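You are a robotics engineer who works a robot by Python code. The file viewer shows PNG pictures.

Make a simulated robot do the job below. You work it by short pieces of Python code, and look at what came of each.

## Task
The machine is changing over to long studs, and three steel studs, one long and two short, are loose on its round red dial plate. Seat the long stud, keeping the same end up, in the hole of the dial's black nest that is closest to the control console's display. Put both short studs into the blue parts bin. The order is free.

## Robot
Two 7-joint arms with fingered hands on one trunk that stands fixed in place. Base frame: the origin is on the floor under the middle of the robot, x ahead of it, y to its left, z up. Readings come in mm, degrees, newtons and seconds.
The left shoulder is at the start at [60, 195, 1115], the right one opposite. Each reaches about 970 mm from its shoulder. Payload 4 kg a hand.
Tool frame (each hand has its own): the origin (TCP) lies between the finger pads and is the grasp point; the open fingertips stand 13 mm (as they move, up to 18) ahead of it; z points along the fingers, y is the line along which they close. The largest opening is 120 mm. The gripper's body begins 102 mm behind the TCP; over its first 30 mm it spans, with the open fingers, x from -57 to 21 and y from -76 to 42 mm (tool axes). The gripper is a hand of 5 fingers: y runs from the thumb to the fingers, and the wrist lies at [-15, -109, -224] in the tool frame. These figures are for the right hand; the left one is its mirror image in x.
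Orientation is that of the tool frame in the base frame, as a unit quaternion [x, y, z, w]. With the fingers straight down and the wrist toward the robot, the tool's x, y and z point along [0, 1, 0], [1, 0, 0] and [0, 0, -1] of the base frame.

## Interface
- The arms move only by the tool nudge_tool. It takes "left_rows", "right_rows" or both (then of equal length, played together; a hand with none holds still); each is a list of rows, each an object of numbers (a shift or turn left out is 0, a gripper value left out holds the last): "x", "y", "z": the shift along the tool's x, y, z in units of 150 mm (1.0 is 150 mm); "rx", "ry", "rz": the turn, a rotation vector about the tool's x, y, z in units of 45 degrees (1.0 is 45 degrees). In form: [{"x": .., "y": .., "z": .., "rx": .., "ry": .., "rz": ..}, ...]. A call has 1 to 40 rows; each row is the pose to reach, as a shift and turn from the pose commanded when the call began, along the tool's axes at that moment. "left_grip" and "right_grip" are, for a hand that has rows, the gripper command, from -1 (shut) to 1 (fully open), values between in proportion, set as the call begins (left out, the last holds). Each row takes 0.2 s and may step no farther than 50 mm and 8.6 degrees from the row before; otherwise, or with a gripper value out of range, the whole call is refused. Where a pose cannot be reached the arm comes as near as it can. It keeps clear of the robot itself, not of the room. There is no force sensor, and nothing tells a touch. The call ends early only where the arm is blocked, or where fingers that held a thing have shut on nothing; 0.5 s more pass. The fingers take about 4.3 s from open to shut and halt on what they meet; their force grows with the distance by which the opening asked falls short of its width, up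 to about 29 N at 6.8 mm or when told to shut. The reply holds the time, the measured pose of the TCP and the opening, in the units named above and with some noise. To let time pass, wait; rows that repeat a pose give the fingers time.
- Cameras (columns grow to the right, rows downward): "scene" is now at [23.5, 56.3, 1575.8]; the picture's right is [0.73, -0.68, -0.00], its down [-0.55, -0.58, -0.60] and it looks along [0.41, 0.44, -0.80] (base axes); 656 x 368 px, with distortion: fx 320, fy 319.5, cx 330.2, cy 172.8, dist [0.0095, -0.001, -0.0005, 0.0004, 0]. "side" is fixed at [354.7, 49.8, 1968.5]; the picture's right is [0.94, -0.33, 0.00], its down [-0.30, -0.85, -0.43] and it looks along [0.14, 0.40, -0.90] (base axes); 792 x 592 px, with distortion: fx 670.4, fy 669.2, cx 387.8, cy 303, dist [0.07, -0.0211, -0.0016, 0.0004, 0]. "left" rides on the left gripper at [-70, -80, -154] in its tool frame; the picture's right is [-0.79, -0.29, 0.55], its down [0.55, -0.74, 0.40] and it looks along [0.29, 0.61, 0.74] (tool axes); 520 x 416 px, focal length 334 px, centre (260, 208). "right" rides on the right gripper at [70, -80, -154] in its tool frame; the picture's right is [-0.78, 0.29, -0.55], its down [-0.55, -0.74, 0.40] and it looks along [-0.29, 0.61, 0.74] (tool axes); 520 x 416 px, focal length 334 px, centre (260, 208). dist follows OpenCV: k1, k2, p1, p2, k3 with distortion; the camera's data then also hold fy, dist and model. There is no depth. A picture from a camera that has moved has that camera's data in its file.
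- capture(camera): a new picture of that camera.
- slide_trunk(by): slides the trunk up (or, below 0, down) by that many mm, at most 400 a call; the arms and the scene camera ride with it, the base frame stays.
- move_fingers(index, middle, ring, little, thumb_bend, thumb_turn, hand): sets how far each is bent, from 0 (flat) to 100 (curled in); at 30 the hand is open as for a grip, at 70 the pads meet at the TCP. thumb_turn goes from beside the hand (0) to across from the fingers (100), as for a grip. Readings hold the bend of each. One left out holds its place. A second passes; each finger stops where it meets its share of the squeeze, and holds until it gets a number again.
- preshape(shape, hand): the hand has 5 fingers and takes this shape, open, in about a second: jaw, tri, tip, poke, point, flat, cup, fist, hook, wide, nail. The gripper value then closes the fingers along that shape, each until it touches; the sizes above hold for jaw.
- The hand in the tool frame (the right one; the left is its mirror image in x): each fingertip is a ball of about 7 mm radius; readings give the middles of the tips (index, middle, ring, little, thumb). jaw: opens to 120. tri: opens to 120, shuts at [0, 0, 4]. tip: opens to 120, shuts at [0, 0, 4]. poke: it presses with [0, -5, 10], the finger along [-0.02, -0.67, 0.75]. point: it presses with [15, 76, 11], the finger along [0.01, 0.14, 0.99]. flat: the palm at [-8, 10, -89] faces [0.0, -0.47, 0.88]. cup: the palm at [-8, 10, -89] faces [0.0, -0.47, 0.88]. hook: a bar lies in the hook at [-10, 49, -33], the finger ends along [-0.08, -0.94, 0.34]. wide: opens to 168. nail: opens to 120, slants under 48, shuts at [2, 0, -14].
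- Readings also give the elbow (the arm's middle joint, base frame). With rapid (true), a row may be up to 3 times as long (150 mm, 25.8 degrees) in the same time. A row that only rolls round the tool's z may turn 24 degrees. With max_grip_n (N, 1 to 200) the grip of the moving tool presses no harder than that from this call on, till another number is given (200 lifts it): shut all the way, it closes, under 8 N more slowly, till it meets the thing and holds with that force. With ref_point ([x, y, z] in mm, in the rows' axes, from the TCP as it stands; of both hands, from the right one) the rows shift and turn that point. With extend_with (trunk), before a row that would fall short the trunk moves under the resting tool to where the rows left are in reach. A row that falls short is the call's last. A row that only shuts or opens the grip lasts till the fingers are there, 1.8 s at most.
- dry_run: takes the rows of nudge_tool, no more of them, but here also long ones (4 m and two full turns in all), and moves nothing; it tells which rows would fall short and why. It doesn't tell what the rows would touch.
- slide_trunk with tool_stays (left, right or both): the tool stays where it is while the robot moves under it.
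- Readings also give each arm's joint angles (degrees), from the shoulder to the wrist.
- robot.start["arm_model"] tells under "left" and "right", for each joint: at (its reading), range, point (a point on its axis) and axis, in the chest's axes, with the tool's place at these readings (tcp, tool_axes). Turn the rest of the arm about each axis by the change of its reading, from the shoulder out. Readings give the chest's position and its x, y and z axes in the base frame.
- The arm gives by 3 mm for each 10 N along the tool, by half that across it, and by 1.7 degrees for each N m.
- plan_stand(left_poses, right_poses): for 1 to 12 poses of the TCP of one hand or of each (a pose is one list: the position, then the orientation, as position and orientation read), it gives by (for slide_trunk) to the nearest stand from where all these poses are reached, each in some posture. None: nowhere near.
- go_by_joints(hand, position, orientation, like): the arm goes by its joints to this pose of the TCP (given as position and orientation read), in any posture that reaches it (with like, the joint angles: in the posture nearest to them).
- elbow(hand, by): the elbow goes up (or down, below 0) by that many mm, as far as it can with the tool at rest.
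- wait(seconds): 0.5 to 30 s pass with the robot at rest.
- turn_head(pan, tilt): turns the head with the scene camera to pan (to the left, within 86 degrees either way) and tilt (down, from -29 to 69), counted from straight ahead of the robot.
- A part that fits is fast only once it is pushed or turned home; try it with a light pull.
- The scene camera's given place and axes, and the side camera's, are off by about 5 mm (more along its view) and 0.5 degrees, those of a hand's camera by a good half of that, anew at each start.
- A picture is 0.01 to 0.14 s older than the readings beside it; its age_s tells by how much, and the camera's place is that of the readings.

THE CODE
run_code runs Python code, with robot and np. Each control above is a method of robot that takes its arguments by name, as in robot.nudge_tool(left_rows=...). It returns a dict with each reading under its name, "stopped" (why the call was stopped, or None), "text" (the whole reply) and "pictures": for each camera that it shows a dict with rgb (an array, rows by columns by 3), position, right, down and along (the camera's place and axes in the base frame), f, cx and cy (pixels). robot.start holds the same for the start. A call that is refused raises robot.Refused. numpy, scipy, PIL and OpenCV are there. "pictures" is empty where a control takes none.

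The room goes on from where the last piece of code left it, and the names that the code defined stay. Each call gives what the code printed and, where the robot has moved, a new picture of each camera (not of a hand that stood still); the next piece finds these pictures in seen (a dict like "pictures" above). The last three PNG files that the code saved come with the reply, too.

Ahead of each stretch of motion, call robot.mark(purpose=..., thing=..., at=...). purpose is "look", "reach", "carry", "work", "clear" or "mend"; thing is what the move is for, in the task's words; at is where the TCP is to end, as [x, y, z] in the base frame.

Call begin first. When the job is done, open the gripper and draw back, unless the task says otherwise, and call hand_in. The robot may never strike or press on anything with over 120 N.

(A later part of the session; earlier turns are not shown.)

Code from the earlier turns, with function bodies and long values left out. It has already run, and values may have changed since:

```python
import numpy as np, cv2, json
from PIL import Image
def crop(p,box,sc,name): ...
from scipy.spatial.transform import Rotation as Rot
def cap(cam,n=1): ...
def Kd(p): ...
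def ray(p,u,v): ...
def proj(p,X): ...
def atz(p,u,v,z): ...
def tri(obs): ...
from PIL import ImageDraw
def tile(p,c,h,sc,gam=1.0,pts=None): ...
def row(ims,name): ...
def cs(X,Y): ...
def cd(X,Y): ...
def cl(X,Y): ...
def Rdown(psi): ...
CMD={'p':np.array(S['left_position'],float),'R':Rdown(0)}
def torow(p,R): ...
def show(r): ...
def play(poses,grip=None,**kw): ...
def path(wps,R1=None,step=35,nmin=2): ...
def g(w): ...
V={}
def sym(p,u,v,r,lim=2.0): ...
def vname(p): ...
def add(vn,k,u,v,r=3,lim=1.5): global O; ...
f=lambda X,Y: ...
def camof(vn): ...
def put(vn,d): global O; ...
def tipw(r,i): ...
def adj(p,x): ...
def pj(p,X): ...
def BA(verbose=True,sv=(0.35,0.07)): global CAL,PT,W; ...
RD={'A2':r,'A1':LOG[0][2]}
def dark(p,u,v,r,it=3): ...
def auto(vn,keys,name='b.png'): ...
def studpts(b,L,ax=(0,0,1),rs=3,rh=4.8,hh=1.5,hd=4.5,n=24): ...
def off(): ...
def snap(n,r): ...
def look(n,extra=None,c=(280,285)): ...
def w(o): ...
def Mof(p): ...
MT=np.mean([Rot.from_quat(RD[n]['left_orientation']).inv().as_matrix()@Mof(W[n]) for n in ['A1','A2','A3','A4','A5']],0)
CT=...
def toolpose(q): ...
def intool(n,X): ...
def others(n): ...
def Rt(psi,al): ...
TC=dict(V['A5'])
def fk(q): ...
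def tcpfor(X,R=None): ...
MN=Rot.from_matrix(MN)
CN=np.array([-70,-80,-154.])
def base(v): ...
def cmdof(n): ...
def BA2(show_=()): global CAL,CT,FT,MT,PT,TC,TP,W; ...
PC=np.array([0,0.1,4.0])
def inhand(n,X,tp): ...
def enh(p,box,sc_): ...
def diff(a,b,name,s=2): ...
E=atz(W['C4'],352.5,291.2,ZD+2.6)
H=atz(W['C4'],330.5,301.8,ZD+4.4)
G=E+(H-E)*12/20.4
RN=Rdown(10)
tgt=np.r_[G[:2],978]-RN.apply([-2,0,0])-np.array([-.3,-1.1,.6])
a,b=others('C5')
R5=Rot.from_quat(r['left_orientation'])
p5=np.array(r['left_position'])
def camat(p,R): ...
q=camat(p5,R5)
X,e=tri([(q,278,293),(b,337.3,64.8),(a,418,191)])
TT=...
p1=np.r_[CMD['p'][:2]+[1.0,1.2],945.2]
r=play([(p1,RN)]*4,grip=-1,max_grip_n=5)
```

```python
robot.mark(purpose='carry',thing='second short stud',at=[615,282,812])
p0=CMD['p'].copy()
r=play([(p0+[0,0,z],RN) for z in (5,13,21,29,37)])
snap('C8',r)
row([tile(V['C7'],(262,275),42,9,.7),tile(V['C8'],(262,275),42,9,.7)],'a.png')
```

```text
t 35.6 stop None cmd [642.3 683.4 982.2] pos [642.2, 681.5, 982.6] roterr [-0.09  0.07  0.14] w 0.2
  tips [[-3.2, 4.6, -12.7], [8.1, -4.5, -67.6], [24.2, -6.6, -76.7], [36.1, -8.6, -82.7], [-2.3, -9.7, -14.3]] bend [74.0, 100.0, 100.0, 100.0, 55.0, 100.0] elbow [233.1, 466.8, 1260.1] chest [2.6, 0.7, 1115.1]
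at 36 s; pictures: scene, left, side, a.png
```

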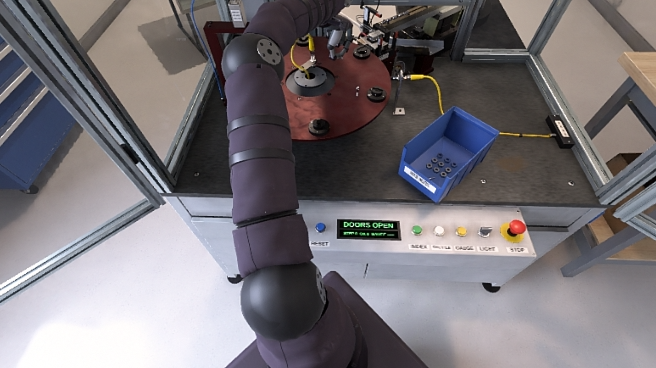

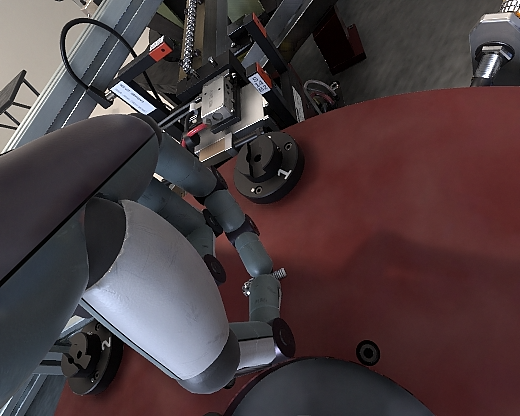

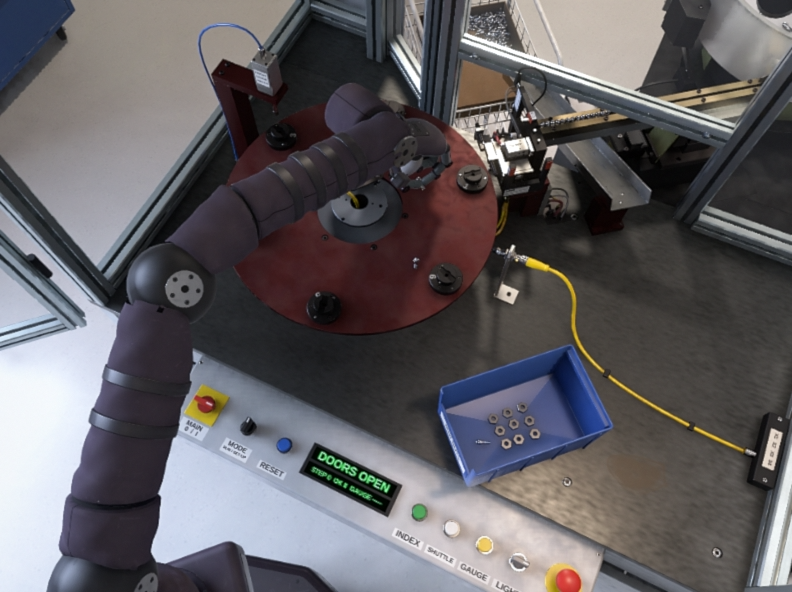

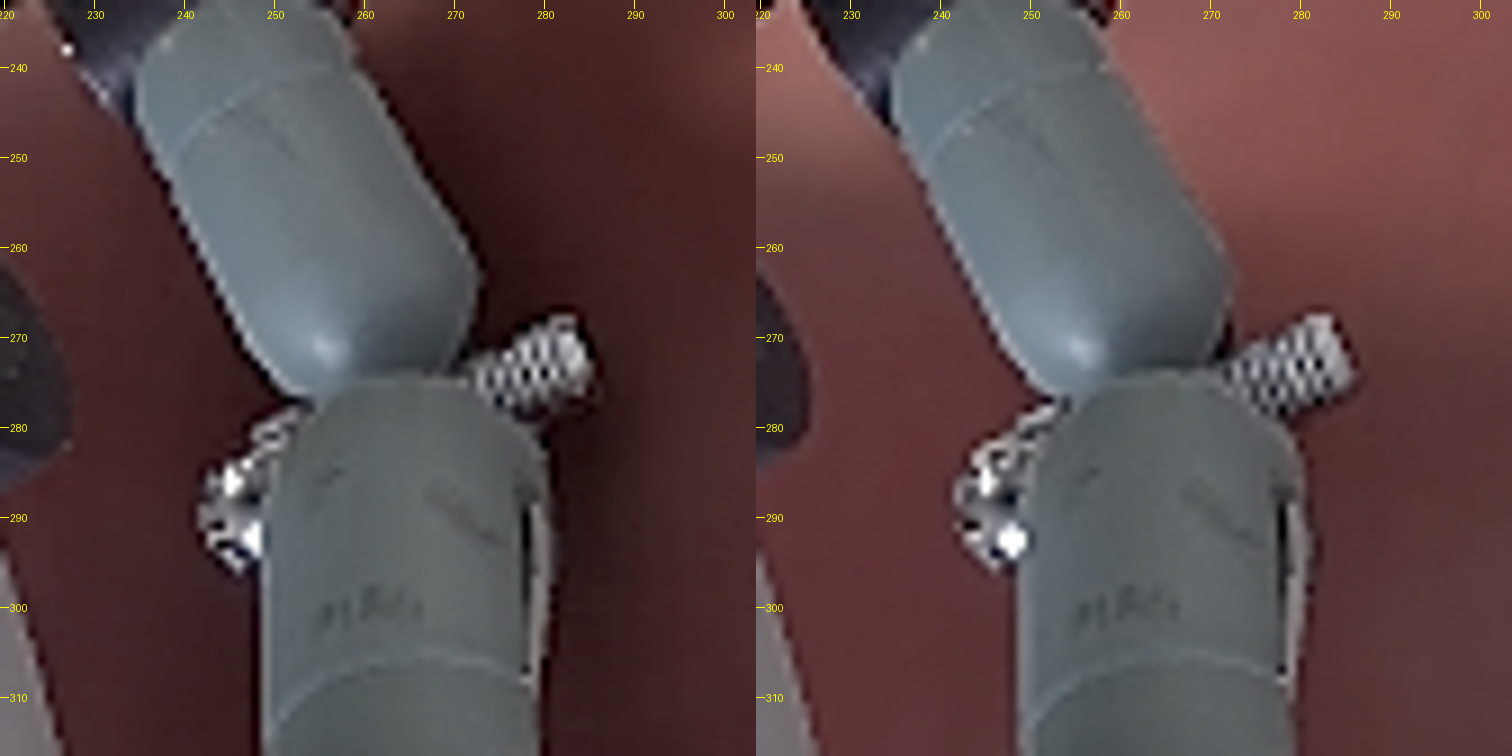

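```python
robot.mark(purpose='carry',thing='second short stud',at=[626,255,818])
ps=path([(645,610,1012),(640,400,1012),(630,290,990),(627,257,940),(627,256,817)],RN,step=40)
print(np.array([p for p,_ in ps]).round().tolist())
d=robot.dry_run(left_rows=[torow(*a) for a in ps]);print(d['text'])
if 'every row' in d['text']:
    r=play(ps); snap('C9',r); print(r['left_joint angles'])
    row([tile(V['C9'],(262,275),60,8,.7)],'a.png')
```

```text
[[643.0, 673.0, 988.0], [644.0, 657.0, 997.0], [645.0, 636.0, 1007.0], [645.0, 612.0, 1012.0], [645.0, 582.0, 1012.0], [644.0, 549.0, 1012.0], [644.0, 513.0, 1012.0], [643.0, 475.0, 1012.0], [641.0, 436.0, 1012.0], [640.0, 397.0, 1012.0], [637.0, 355.0, 1008.0], [633.0, 316.0, 1000.0], [630.0, 286.0, 987.0], [627.0, 262.0, 958.0], [627.0, 257.0, 926.0], [627.0, 256.0, 898.0], [627.0, 256.0, 871.0], [627.0, 256.0, 848.0], [627.0, 256.0, 830.0], [627.0, 256.0, 817.0]]
every row is in reach
left fingertips at the last pose, as now bent (base frame): [[631.0, 253.0, 831.0], [620.0, 262.0, 886.0], [615.0, 277.0, 895.0], [612.0, 290.0, 901.0], [616.0, 251.0, 832.0]]
t 40.7 stop None cmd [627. 256. 817.] pos [626.6, 253.6, 817.9] roterr [-0.01  0.16  0.14] w 0.2
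  tips [[-3.2, 4.6, -12.7], [8.1, -4.5, -67.6], [24.2, -6.6, -76.7], [36.1, -8.6, -82.7], [-2.3, -9.7, -14.3]] bend [74.0, 100.0, 100.0, 100.0, 55.0, 100.0] elbow [294.8, 382.6, 1303.4] chest [3.0, 0.3, 1115.3]
[27.4, 41.2, 13.7, 118.2, -142.8, 28.7, 122.0]
at 41 s; pictures: scene, left, side, a.png
```

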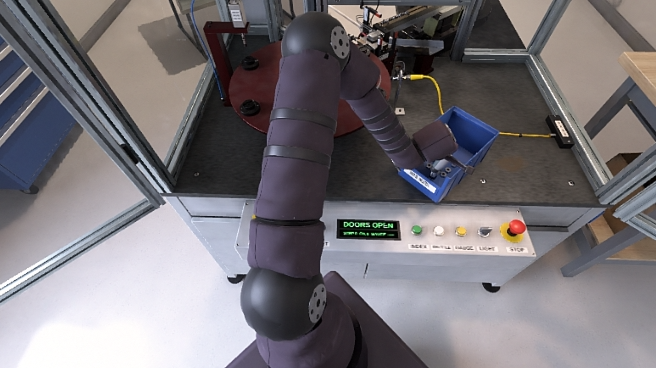

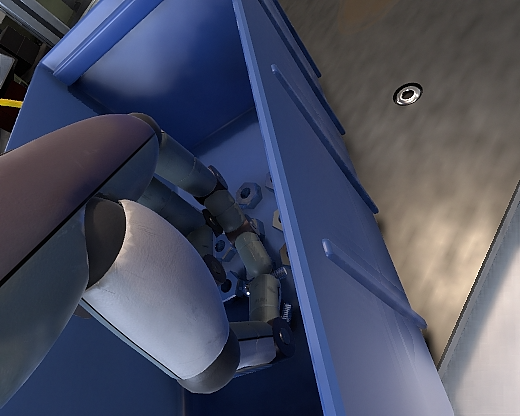

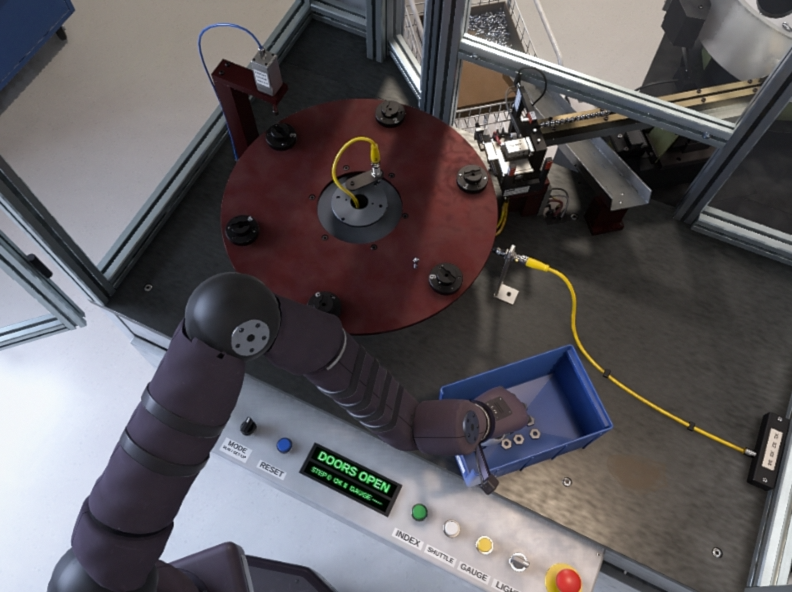

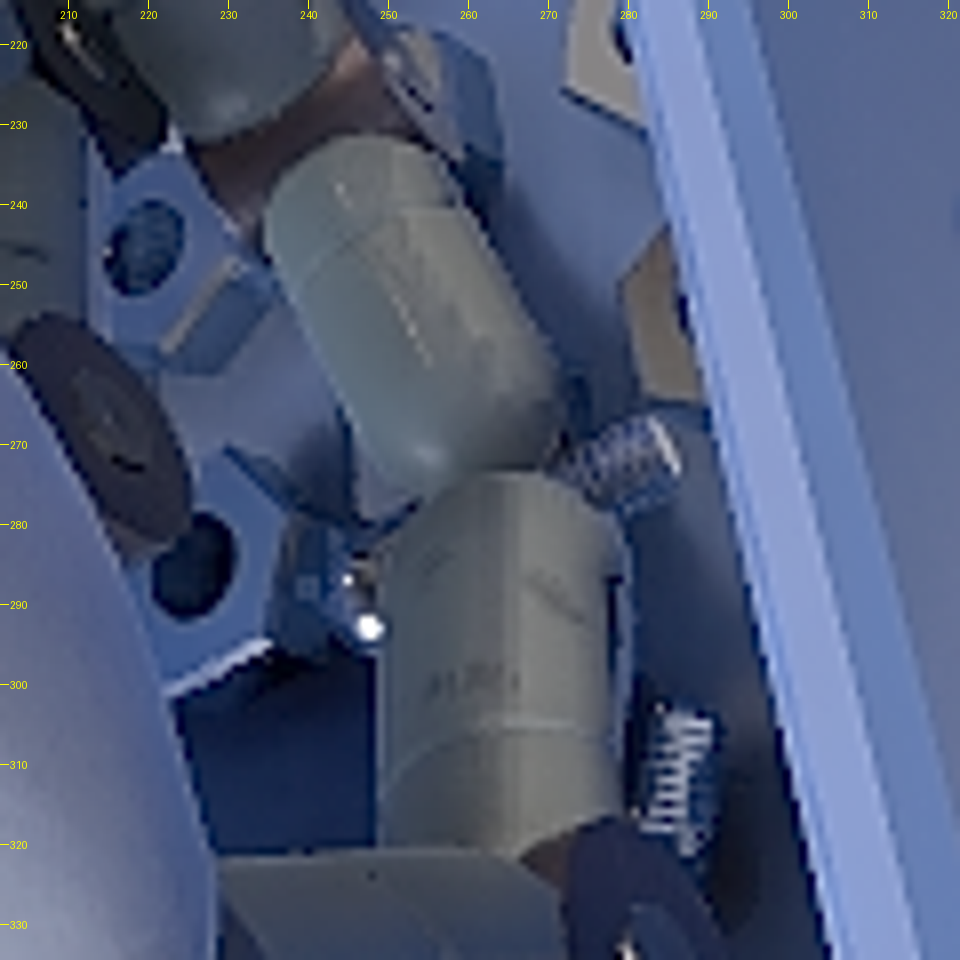

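```python
robot.mark(purpose='clear',thing='second short stud',at=[627,256,950])
p0=CMD['p'].copy();R0=CMD['R']
r=play([(p0,R0)]+[(p0+[0,0,z],R0) for z in (8,30,65,102,133)],grip=g(20))
RG=Rt(10,12)
robot.mark(purpose='reach',thing='long stud',at=[582,545,980])
ps=path([(618,320,1010),(598,470,1035),(588,520,1032)],RG,step=45)
r=play(ps);snap('B1',r);print(r['left_joint angles'])
Bb=PT['Bb'].copy()
ims=[]
for al in (0,8,12,18):
    dn=np.array([-np.sin(np.radians(al)),0,np.cos(np.radians(al))]);t=np.linspace(0,6.28,40)
    c=pj(TC,np.array([0,-12.3,4]))[0]
    ims.append(tile(V['A5'],(282,288),28,7,.7,np.vstack([pj(TC,studpts(PC+24*dn,24,-dn,rs=2.7)),c+16.3*np.c_[np.cos(t),np.sin(t)]])))
row(ims,'a.png')
row([tile(V['sdB1'],(503,432),40,10,.8)],'b.png')
crop(V['B1'],(0,0,520,416),2.5,'c.png')
```

```text
t 43.1 stop None cmd [627. 256. 950.] pos [625.4, 253.4, 951.6] roterr [-0.09  0.07  0.14] w 20.5
  tips [[-1.3, 17.3, -12.7], [8.2, -8.8, -55.4], [24.0, -10.2, -65.9], [37.7, -11.3, -73.6], [-1.2, -18.4, -14.1]] bend [71.0, 93.0, 95.0, 96.0, 52.0, 100.0] elbow [230.5, 332.1, 1391.9] chest [2.8, 0.2, 1115.0]
t 45.4 stop None cmd [ 588.  520. 1032.] pos [587.4, 519.0, 1033.3] roterr [-0.26 -0.09 -0.06] w 20.5
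  tips [[-1.3, 17.3, -12.7], [8.2, -8.8, -55.4], [24.0, -10.2, -65.9], [37.7, -11.3, -73.6], [-1.2, -18.4, -14.1]] bend [71.0, 93.0, 95.0, 96.0, 52.0, 100.0] elbow [170.8, 354.7, 1408.8] chest [2.7, 0.8, 1115.1]
[26.1, 13.9, 4.5, 107.7, -59.4, 19.1, 27.7]
at 45 s; pictures: scene, left, side, a.png, b.png, c.png
```

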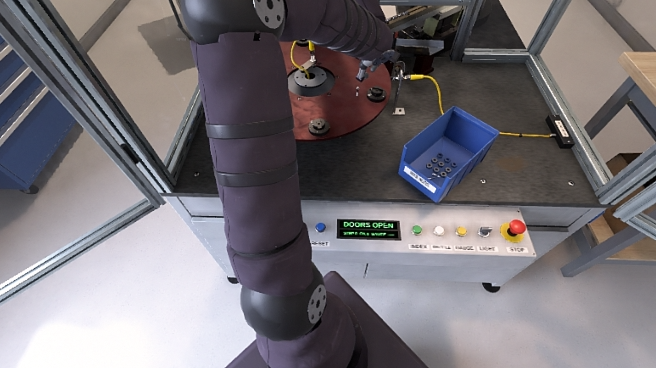

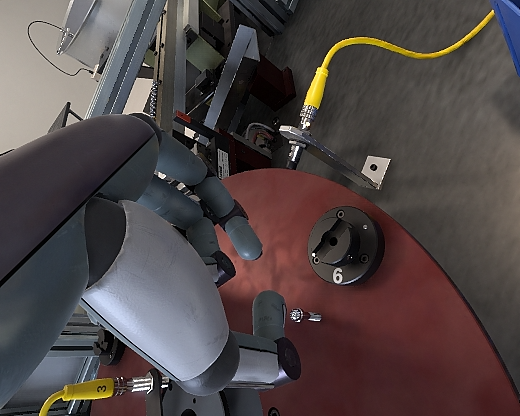

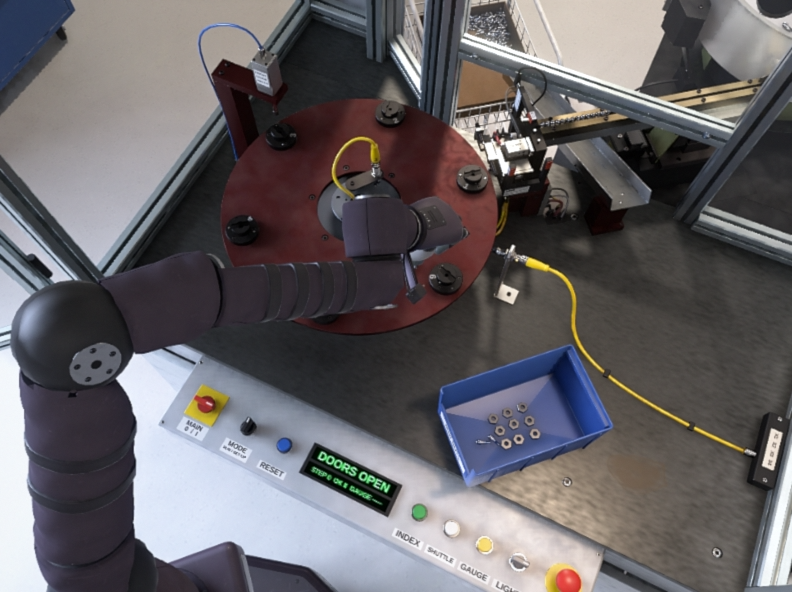

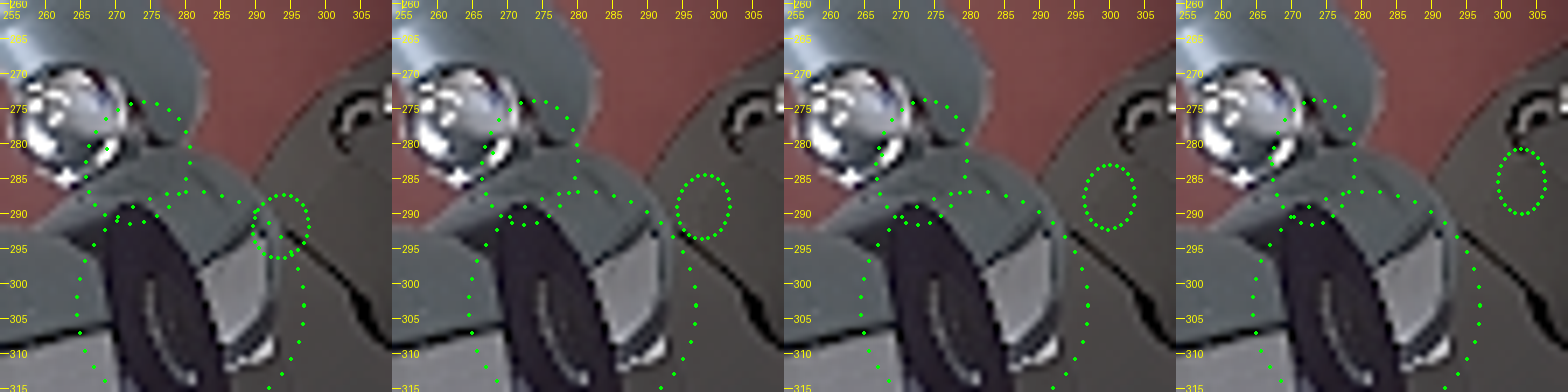

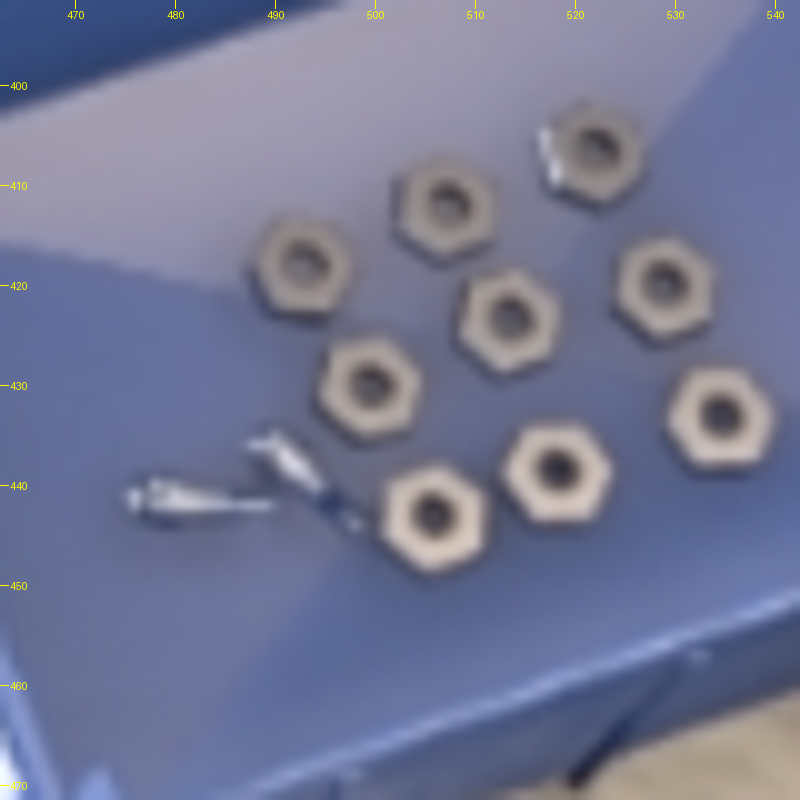

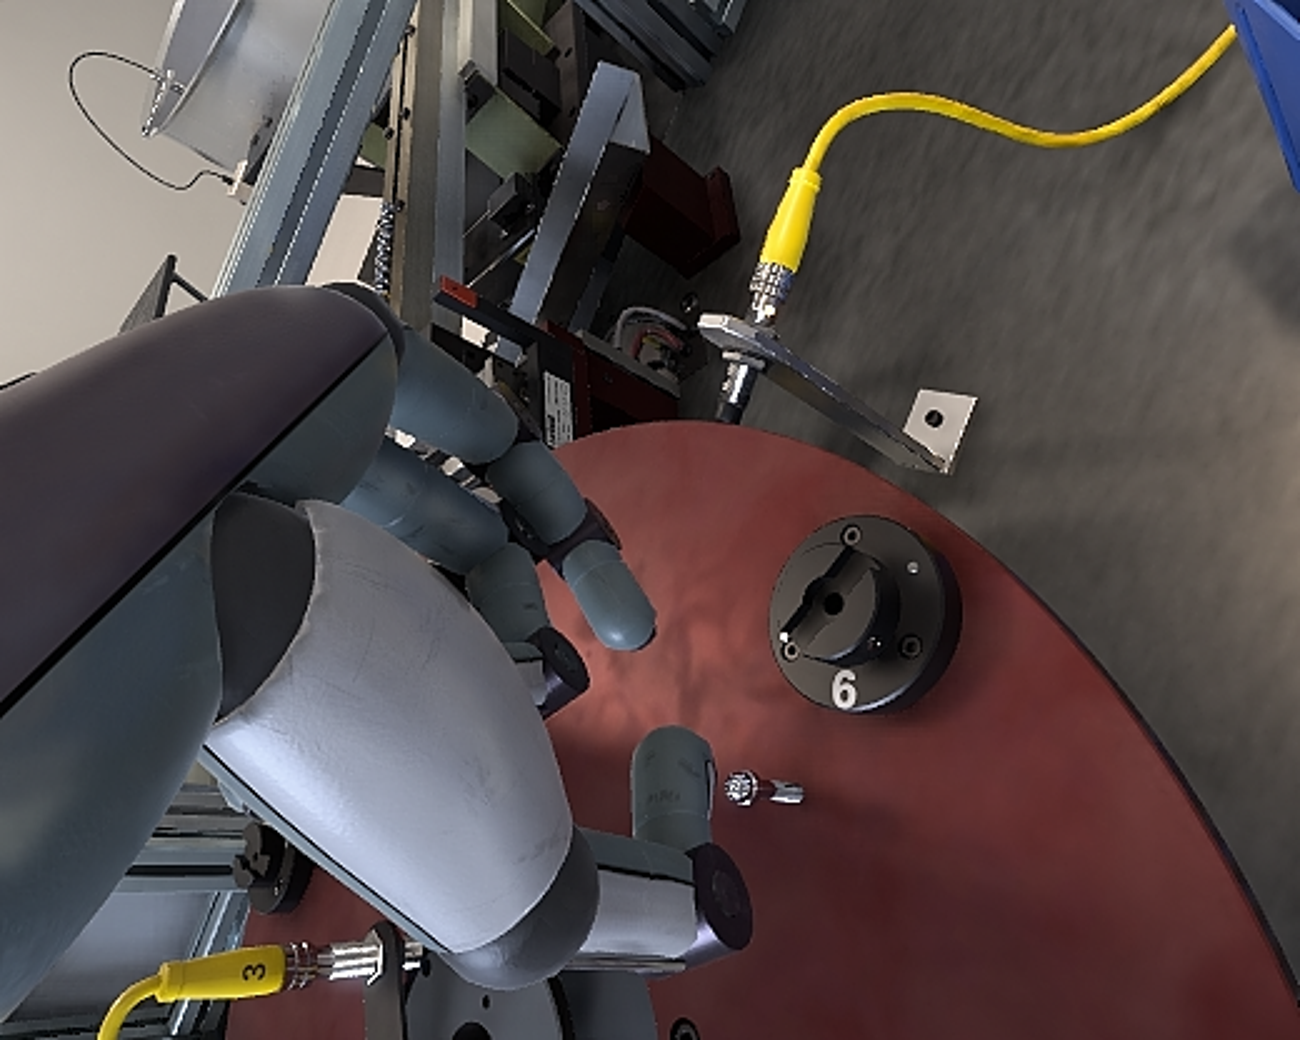

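```python
row([tile(V['B1'],(345,245),42,11,.6),tile(V['A5'],(357,71),34,11,.6)],'a.png')
row([tile(V['B1'],(306,316),20,20,.7),enh(V['B1'],(286,296,326,336),20)],'b.png')
row([tile(V['sdA1'],(445,278),20,16,.6),tile(V['L0'],(277,209),20,16,.6),tile(V['B1'],(373,167),10,16,.6)],'c.png')
```

```text
at 45 s; pictures: a.png, b.png, c.png
```

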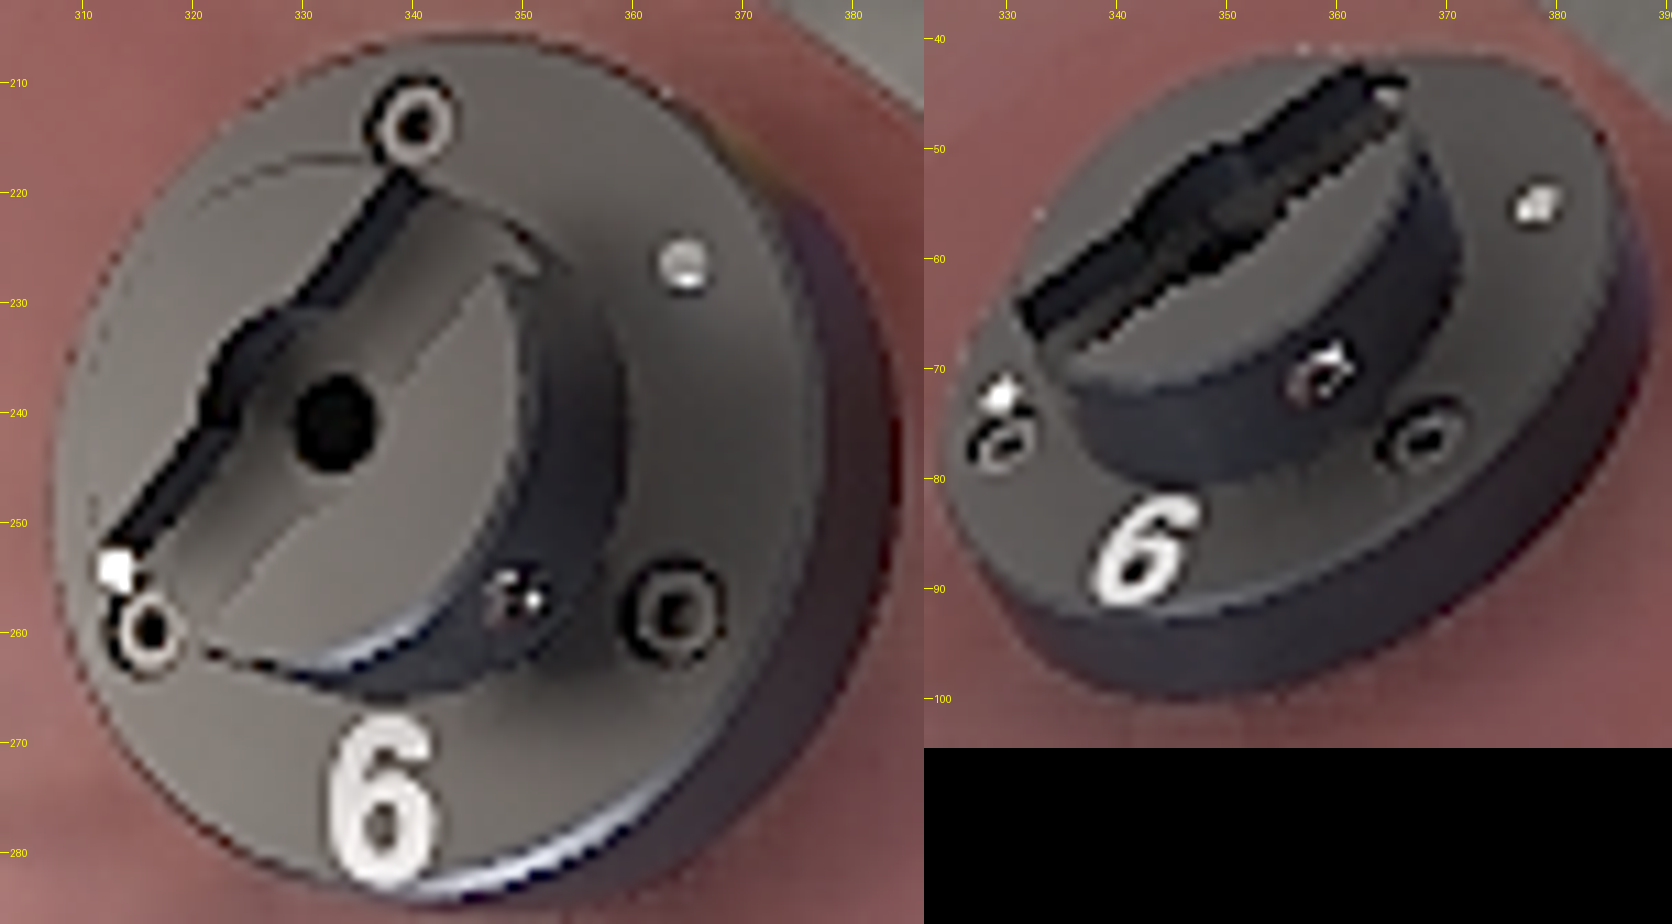

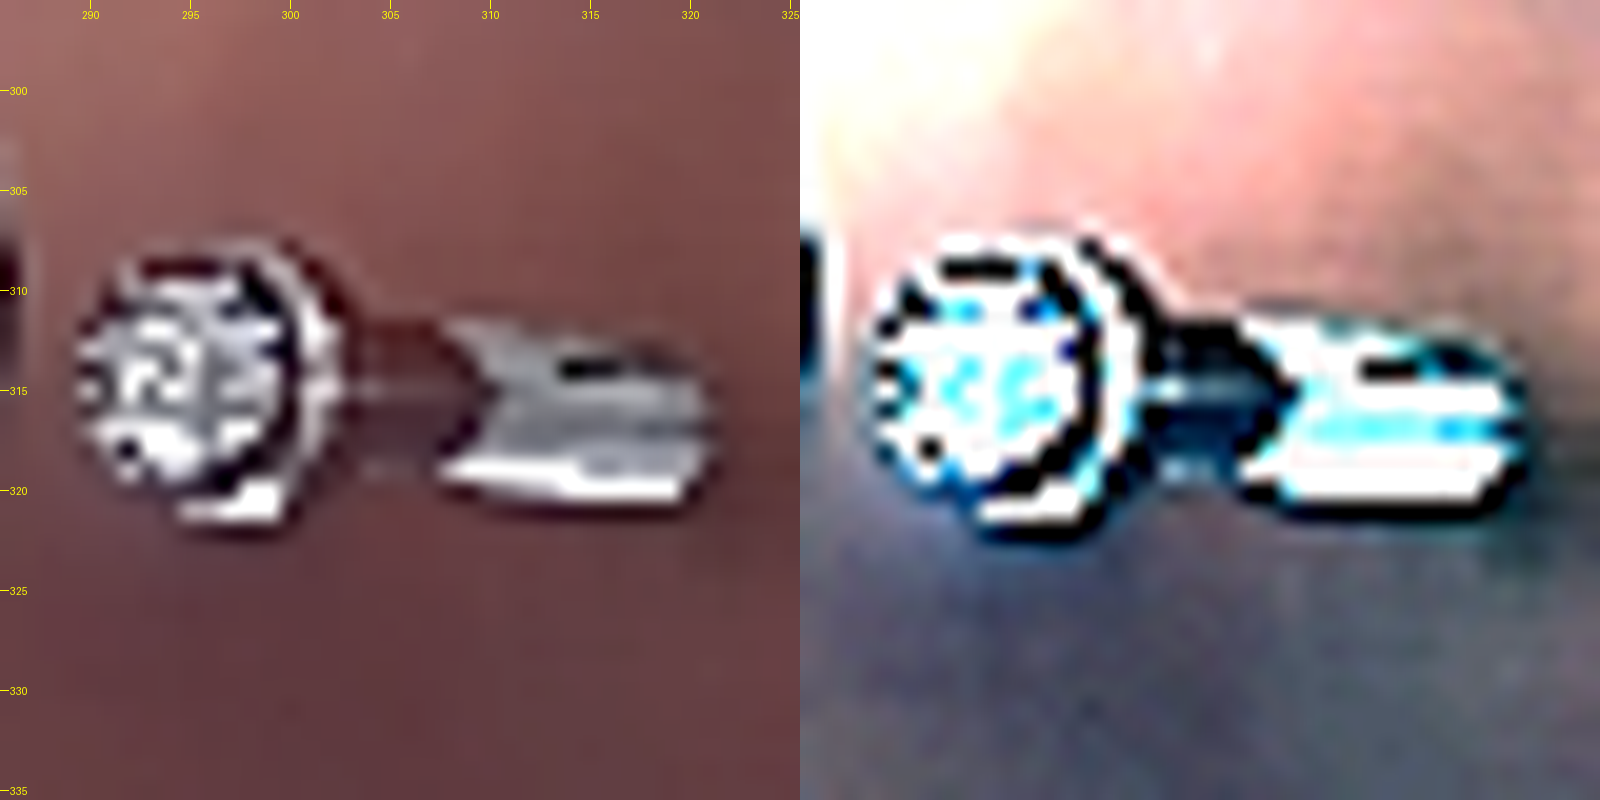

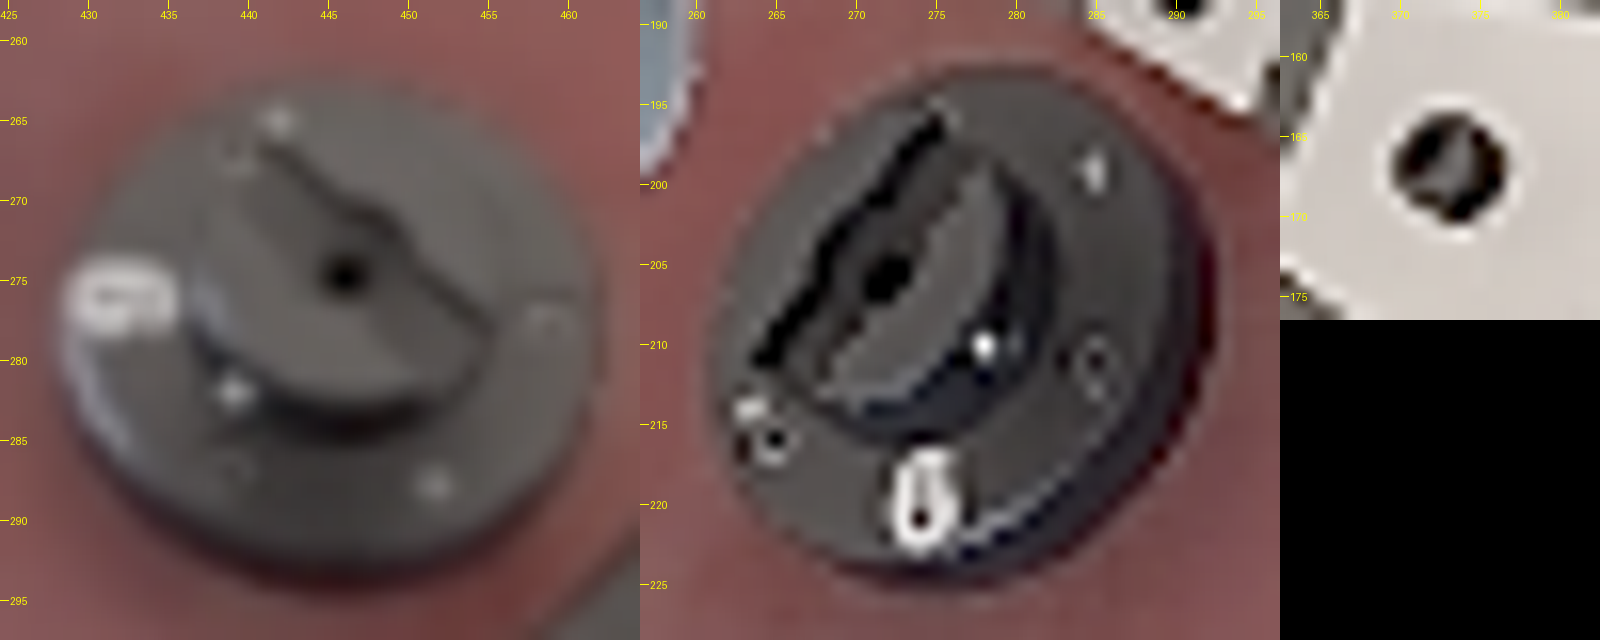

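```python
put('B1',dict(hole6=(333,241),s6a=(340.1,213.9),s6b=(363.8,258.4),s6c=(316.3,259.8),pin6=(364.6,226.4),d6=(337.4,277.1),foot=(373.1,167),Bb=(317.4,316.3),Bh=(295.6,314.4)))
put('A5',dict(s6b=(368,76.5),s6c=(329.8,77),pin6=(378.3,55.2),d6=(341.8,88.2)))
put('L0',dict(hole6=(271.9,205.9),s6b=(285,211),s6c=(264.9,215.9),pin6=(284.8,199.2),d6=(274,220.8)))
put('sdA1',dict(hole6=(446,274.8),pin6=(451.6,287.8),s6b=(439,286.8)))
BA2(['Bh','Bb','Ch','Cb','Ab','hole5','hole6'])
def height(q,b,u,v):
    hs=np.arange(0,40,.05);e=np.linalg.norm(pj(q,b+np.outer(hs,[0,0,1]))-[u,v],axis=1);return hs[e.argmin()],e.min().round(2)
print('B ring',height(W['B1'],PT['Bb'],296.6,314.5),'C ring',height(W['C2'],PT['Cb'],262.7,283.3),height(W['C1'],PT['Cb'],317,280.5))
a=atz(W['B1'],332.5,230.8,PT['hole6'][2]);print('slot wall',a-PT['hole6'],height(W['B1'],a,328.6,230.2))
a=atz(W['B1'],352,227.2,PT['hole6'][2]);print('slot wall',a-PT['hole6'],height(W['B1'],a,347.6,226.6))
def circ(c,r,n=24):
    t=np.linspace(0,2*np.pi,n,endpoint=False);return np.array(c)+r*np.c_[np.cos(t),np.sin(t),0*t]
def sm(b,L): return np.vstack([circ(b,2.7,16),circ(b+[0,0,L],4.7)])
row([tile(V[n],pj(W[n],PT['Bb']+[0,0,15])[0],18,14,.7,pj(W[n],sm(PT['Bb'],25))) for n in ['A1','A5','B1']],'a.png')
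row([tile(V[n],pj(W[n],PT[k])[0],12,20,.5,pj(W[n],circ(PT[k],3.25))) for n,k in [('A1','hole5'),('A5','hole5'),('B1','hole6')]],'b.png')
row([tile(V['C6'],(264,278),26,24,.7)],'c.png')
```

```text
sc [ 0.4   0.54  3.   -0.74 -0.3   0.21] +- [2.77 2.58 1.95 0.16 0.16 0.1 ]
sd [ 1.3  -2.12  3.37 -0.22  0.03 -0.16] +- [3.08 2.53 1.19 0.12 0.15 0.07]
L [-0.13  1.44  3.18  0.02  0.35  0.16] +- [0.35 0.34 0.67 0.07 0.08 0.06]
  A1 [-0.43  0.45 -0.34  0.03  0.01  0.  ] rms 0.26 vs cmd (array([ 0.4, -0.8,  1.5]), array([-0.02, -0.13,  0.22])) [('Bh', array([-0.1,  0.8]))]
  A2 [-0.15  0.1  -0.01  0.04  0.05 -0.04] rms 0.15 vs cmd (array([ 0.1, -1.5,  1.7]), array([ 0.06, -0.1 ,  0.14])) []
  A3 [-0.05 -0.1   0.11 -0.03  0.01 -0.01] rms 0.13 vs cmd (array([-0.7, -1.1,  1.5]), array([-0.07,  0.01,  0.1 ])) []
  A4 [-0.2   0.27  0.25  0.06 -0.01 -0.01] rms 0.16 vs cmd (array([-0.5, -1.4,  0.9]), array([-0.01,  0.02,  0.12])) []
  A5 [ 0.47  0.07  0.35 -0.03  0.01  0.03] rms 0.25 vs cmd (array([-1. , -0.9,  0.8]), array([-0.09, -0.02,  0.14])) []
  A6 [ 0.21  0.02  0.12  0.   -0.01 -0.01] rms 0.13 vs cmd (array([-0.8, -1.6,  1.6]), array([-0.19,  0.17,  0.02])) []
  B1 [-0.06 -0.36 -0.09 -0.03  0.    0.  ] rms 0.17 vs cmd (array([-0.1, -1.6,  1. ]), array([-0.27, -0.07, -0.06])) []
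  C1 [-0.22 -0.17 -0.16  0.01  0.    0.  ] rms 0.17 vs cmd (array([-0.1, -0.2,  0.3]), array([ 0.18,  0.15, -0.12])) []
  C2 [ 0.17  0.29  0.02 -0.02  0.   -0.  ] rms 0.13 vs cmd (array([-0. , -0.9,  0.9]), array([ 0.22,  0.13, -0.09])) []
  C3 [ 0.13 -0.11 -0.13  0.   -0.01  0.01] rms 0.03 vs cmd (array([-0.4, -1.6,  0.6]), array([ 0.2 ,  0.14, -0.01])) []
  C4 [ 0.1   0.13  0.1  -0.02 -0.04  0.01] rms 0.12 vs cmd (array([-0.1, -0.8,  0.6]), array([ 0.17,  0.14, -0.11])) []
  C5 [-0.14 -0.39  0.09 -0.01 -0.01 -0.06] rms 0.14 vs cmd (array([-0.9, -1.6,  0.8]), array([-0.11,  0.08, -0.  ])) []
  L0 [ 0.17 -0.19 -0.32 -0.02  0.    0.04] rms 0.17 vs cmd None []
Bh [582.66 547.06 977.4 ] [0.5 0.6 0.7]
Bb [582.68 547.2  950.73] [0.5 0.6 0.7]
Ch [649.42 665.91 970.5 ] [0.4 0.7 0.6]
Cb [649.34 665.94 950.68] [0.4 0.7 0.6]
Ab [363.77 649.47 950.71] [0.4 0.5 0.7]
hole5 [412.15 522.8  969.72] [0.4 0.5 0.8]
hole6 [622.13 507.12 968.86] [0.8 0.9 1.5]
B ring (np.float64(25.450000000000003), np.float64(0.06)) C ring (np.float64(18.25), np.float64(0.2)) (np.float64(18.3), np.float64(0.39))
slot wall [ 7.14128949 -2.20361872  0.        ] (np.float64(4.55), np.float64(0.96))
slot wall [  2.40967497 -16.78617302   0.        ] (np.float64(5.050000000000001), np.float64(1.32))
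at 45 s; pictures: a.png, b.png, c.png
```

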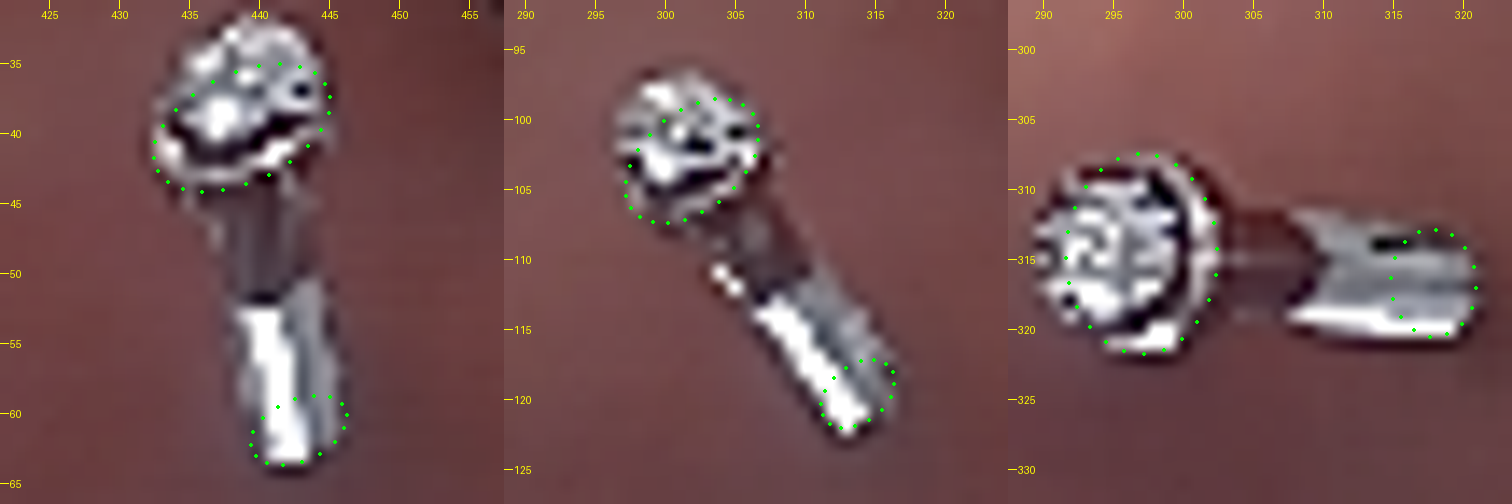

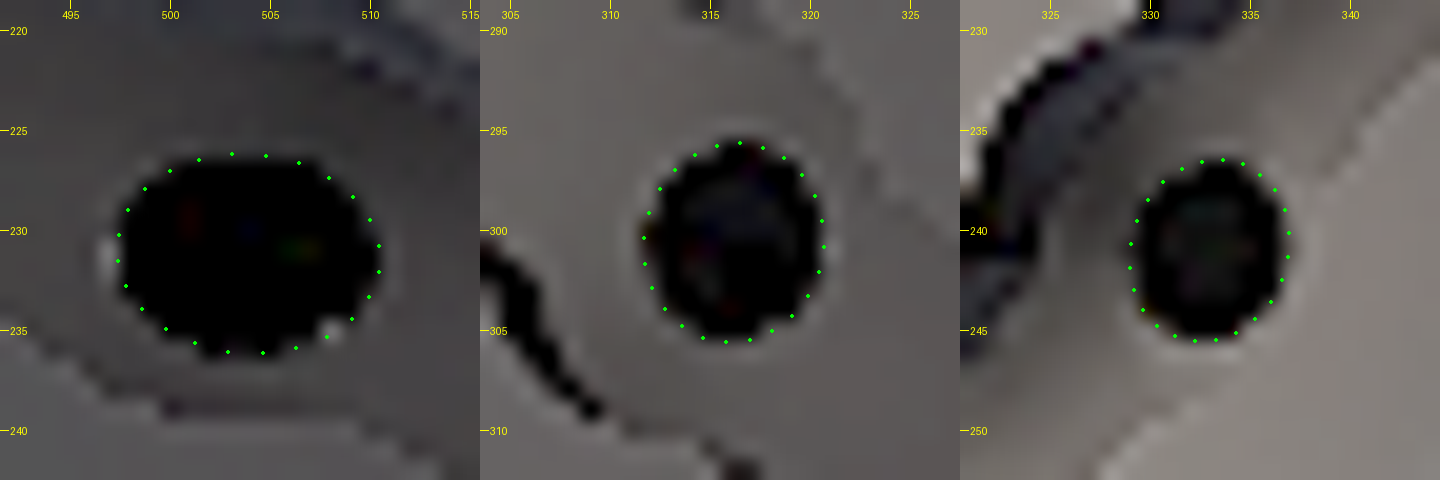

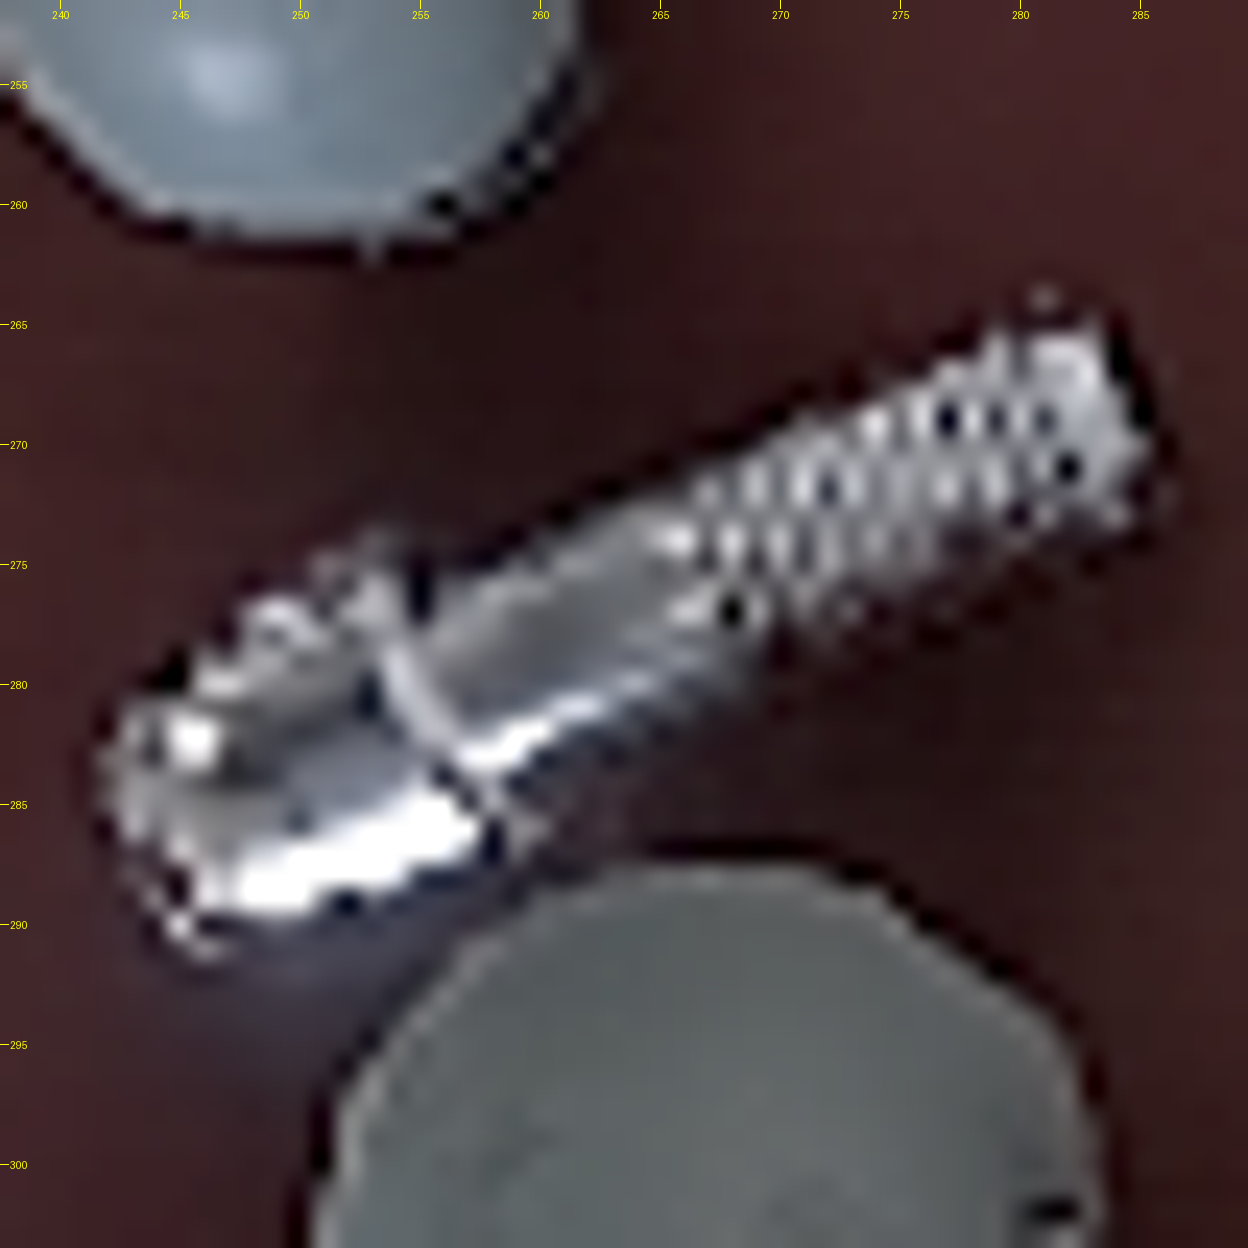

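```python
def Rg(psi): return Rdown(psi)*Rot.from_rotvec([np.radians(-2),0,0])*Rot.from_rotvec([0,np.radians(12),0])
RG=Rg(10);PC=np.array([-0.22,0.15,4.3])
print('index, thumb heights',RG.apply([0,11.6,4.8])[2],RG.apply([0,-12.4,3.8])[2])
Bb=PT['Bb'].copy()
robot.mark(purpose='reach',thing='long stud',at=list(tcpfor(Bb+[0,0,24]).round()))
r=robot.preshape(shape='tip',hand='left');show(r)
r=play(path([tcpfor(Bb+[0,0,45])-[-.3,-1.4,1.0]],RG,nmin=13),grip=g(22))
snap('B2',r)
def est(n):
    R1=Rot.from_matrix(Mof(V[n]))*MN.inv();p1=V[n]['position']-R1.apply(CN);R2=Rot.from_quat(RD[n]['left_orientation'])
    return (p1+RD[n]['left_position'])/2,Rot.concatenate([R1,R2]).mean()
def marks(n,keys,name='b.png',h=9,s=14):
    q=camat(*est(n));ims=[]
    for k in keys:
        a=pj(q,PT[k])[0]
        if 3<a[0]<517 and 3<a[1]<413:
            im=tile(V[n],a,h,s,.6);ImageDraw.Draw(im).text((im.width-40,im.height-14),k,fill='cyan');ims.append(im);print(k,a.round(1))
    rows_=[ims[i:i+6] for i in range(0,len(ims),6)];w=ims[0].width
    o=Image.new('RGB',(w*min(6,len(ims)),w*len(rows_)))
    for j,rw in enumerate(rows_):
        for i,im in enumerate(rw):o.paste(im,(i*w,j*w))
    o.save(name)
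marks('B2',['hole6','s6a','s6b','s6c','pin6','d6','foot','bolt1'])
q=camat(*est('B2'));row([tile(V['B2'],(287,285),42,14,.7,pj(q,np.vstack([sm(Bb,25.5),tipw(r,0),tipw(r,4)])))],'a.png')
```

```text
index, thumb heights -4.28741418854268 -4.147450369758601
t 46.3 stop None cmd [ 588.  520. 1032.] pos [587.4, 519.1, 1033.5] roterr [-0.1  -0.08 -0.06] w 111.8
  tips [[0.0, 65.7, 5.0], [8.9, -6.3, -55.6], [24.0, -10.2, -65.9], [37.7, -11.3, -73.6], [0.1, -66.1, 1.3]] bend [30.0, 93.0, 95.0, 96.0, 35.0, 99.0] elbow [170.8, 354.7, 1408.8] chest [2.7, 0.6, 1115.1]
t 49.3 stop None cmd [582.8 547.9 999. ] pos [581.8, 546.2, 1000.2] roterr [ 0.2   0.16 -0.16] w 21.9
  tips [[-0.4, 18.4, 5.5], [8.1, -8.6, -55.9], [24.0, -10.2, -65.9], [37.7, -11.3, -73.6], [-0.5, -19.9, 3.0]] bend [62.0, 93.0, 95.0, 96.0, 62.0, 100.0] elbow [180.7, 363.3, 1401.3] chest [2.7, 0.7, 1115.1]
hole6 [340.1 201.9]
Traceback (most recent call last):
  File "code39", line 24, in <module>
    marks('B2',['hole6','s6a','s6b','s6c','pin6','d6','foot','bolt1'])
    ~~~~~^^^^^^^^^^^^^^^^^^^^^^^^^^^^^^^^^^^^^^^^^^^^^^^^^^^^^^^^^^^^^
  File "code39", line 16, in marks
    a=pj(q,PT[k])[0]
           ~~^^^
KeyError: 's6a'
at 49 s; pictures: scene, left, side
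```

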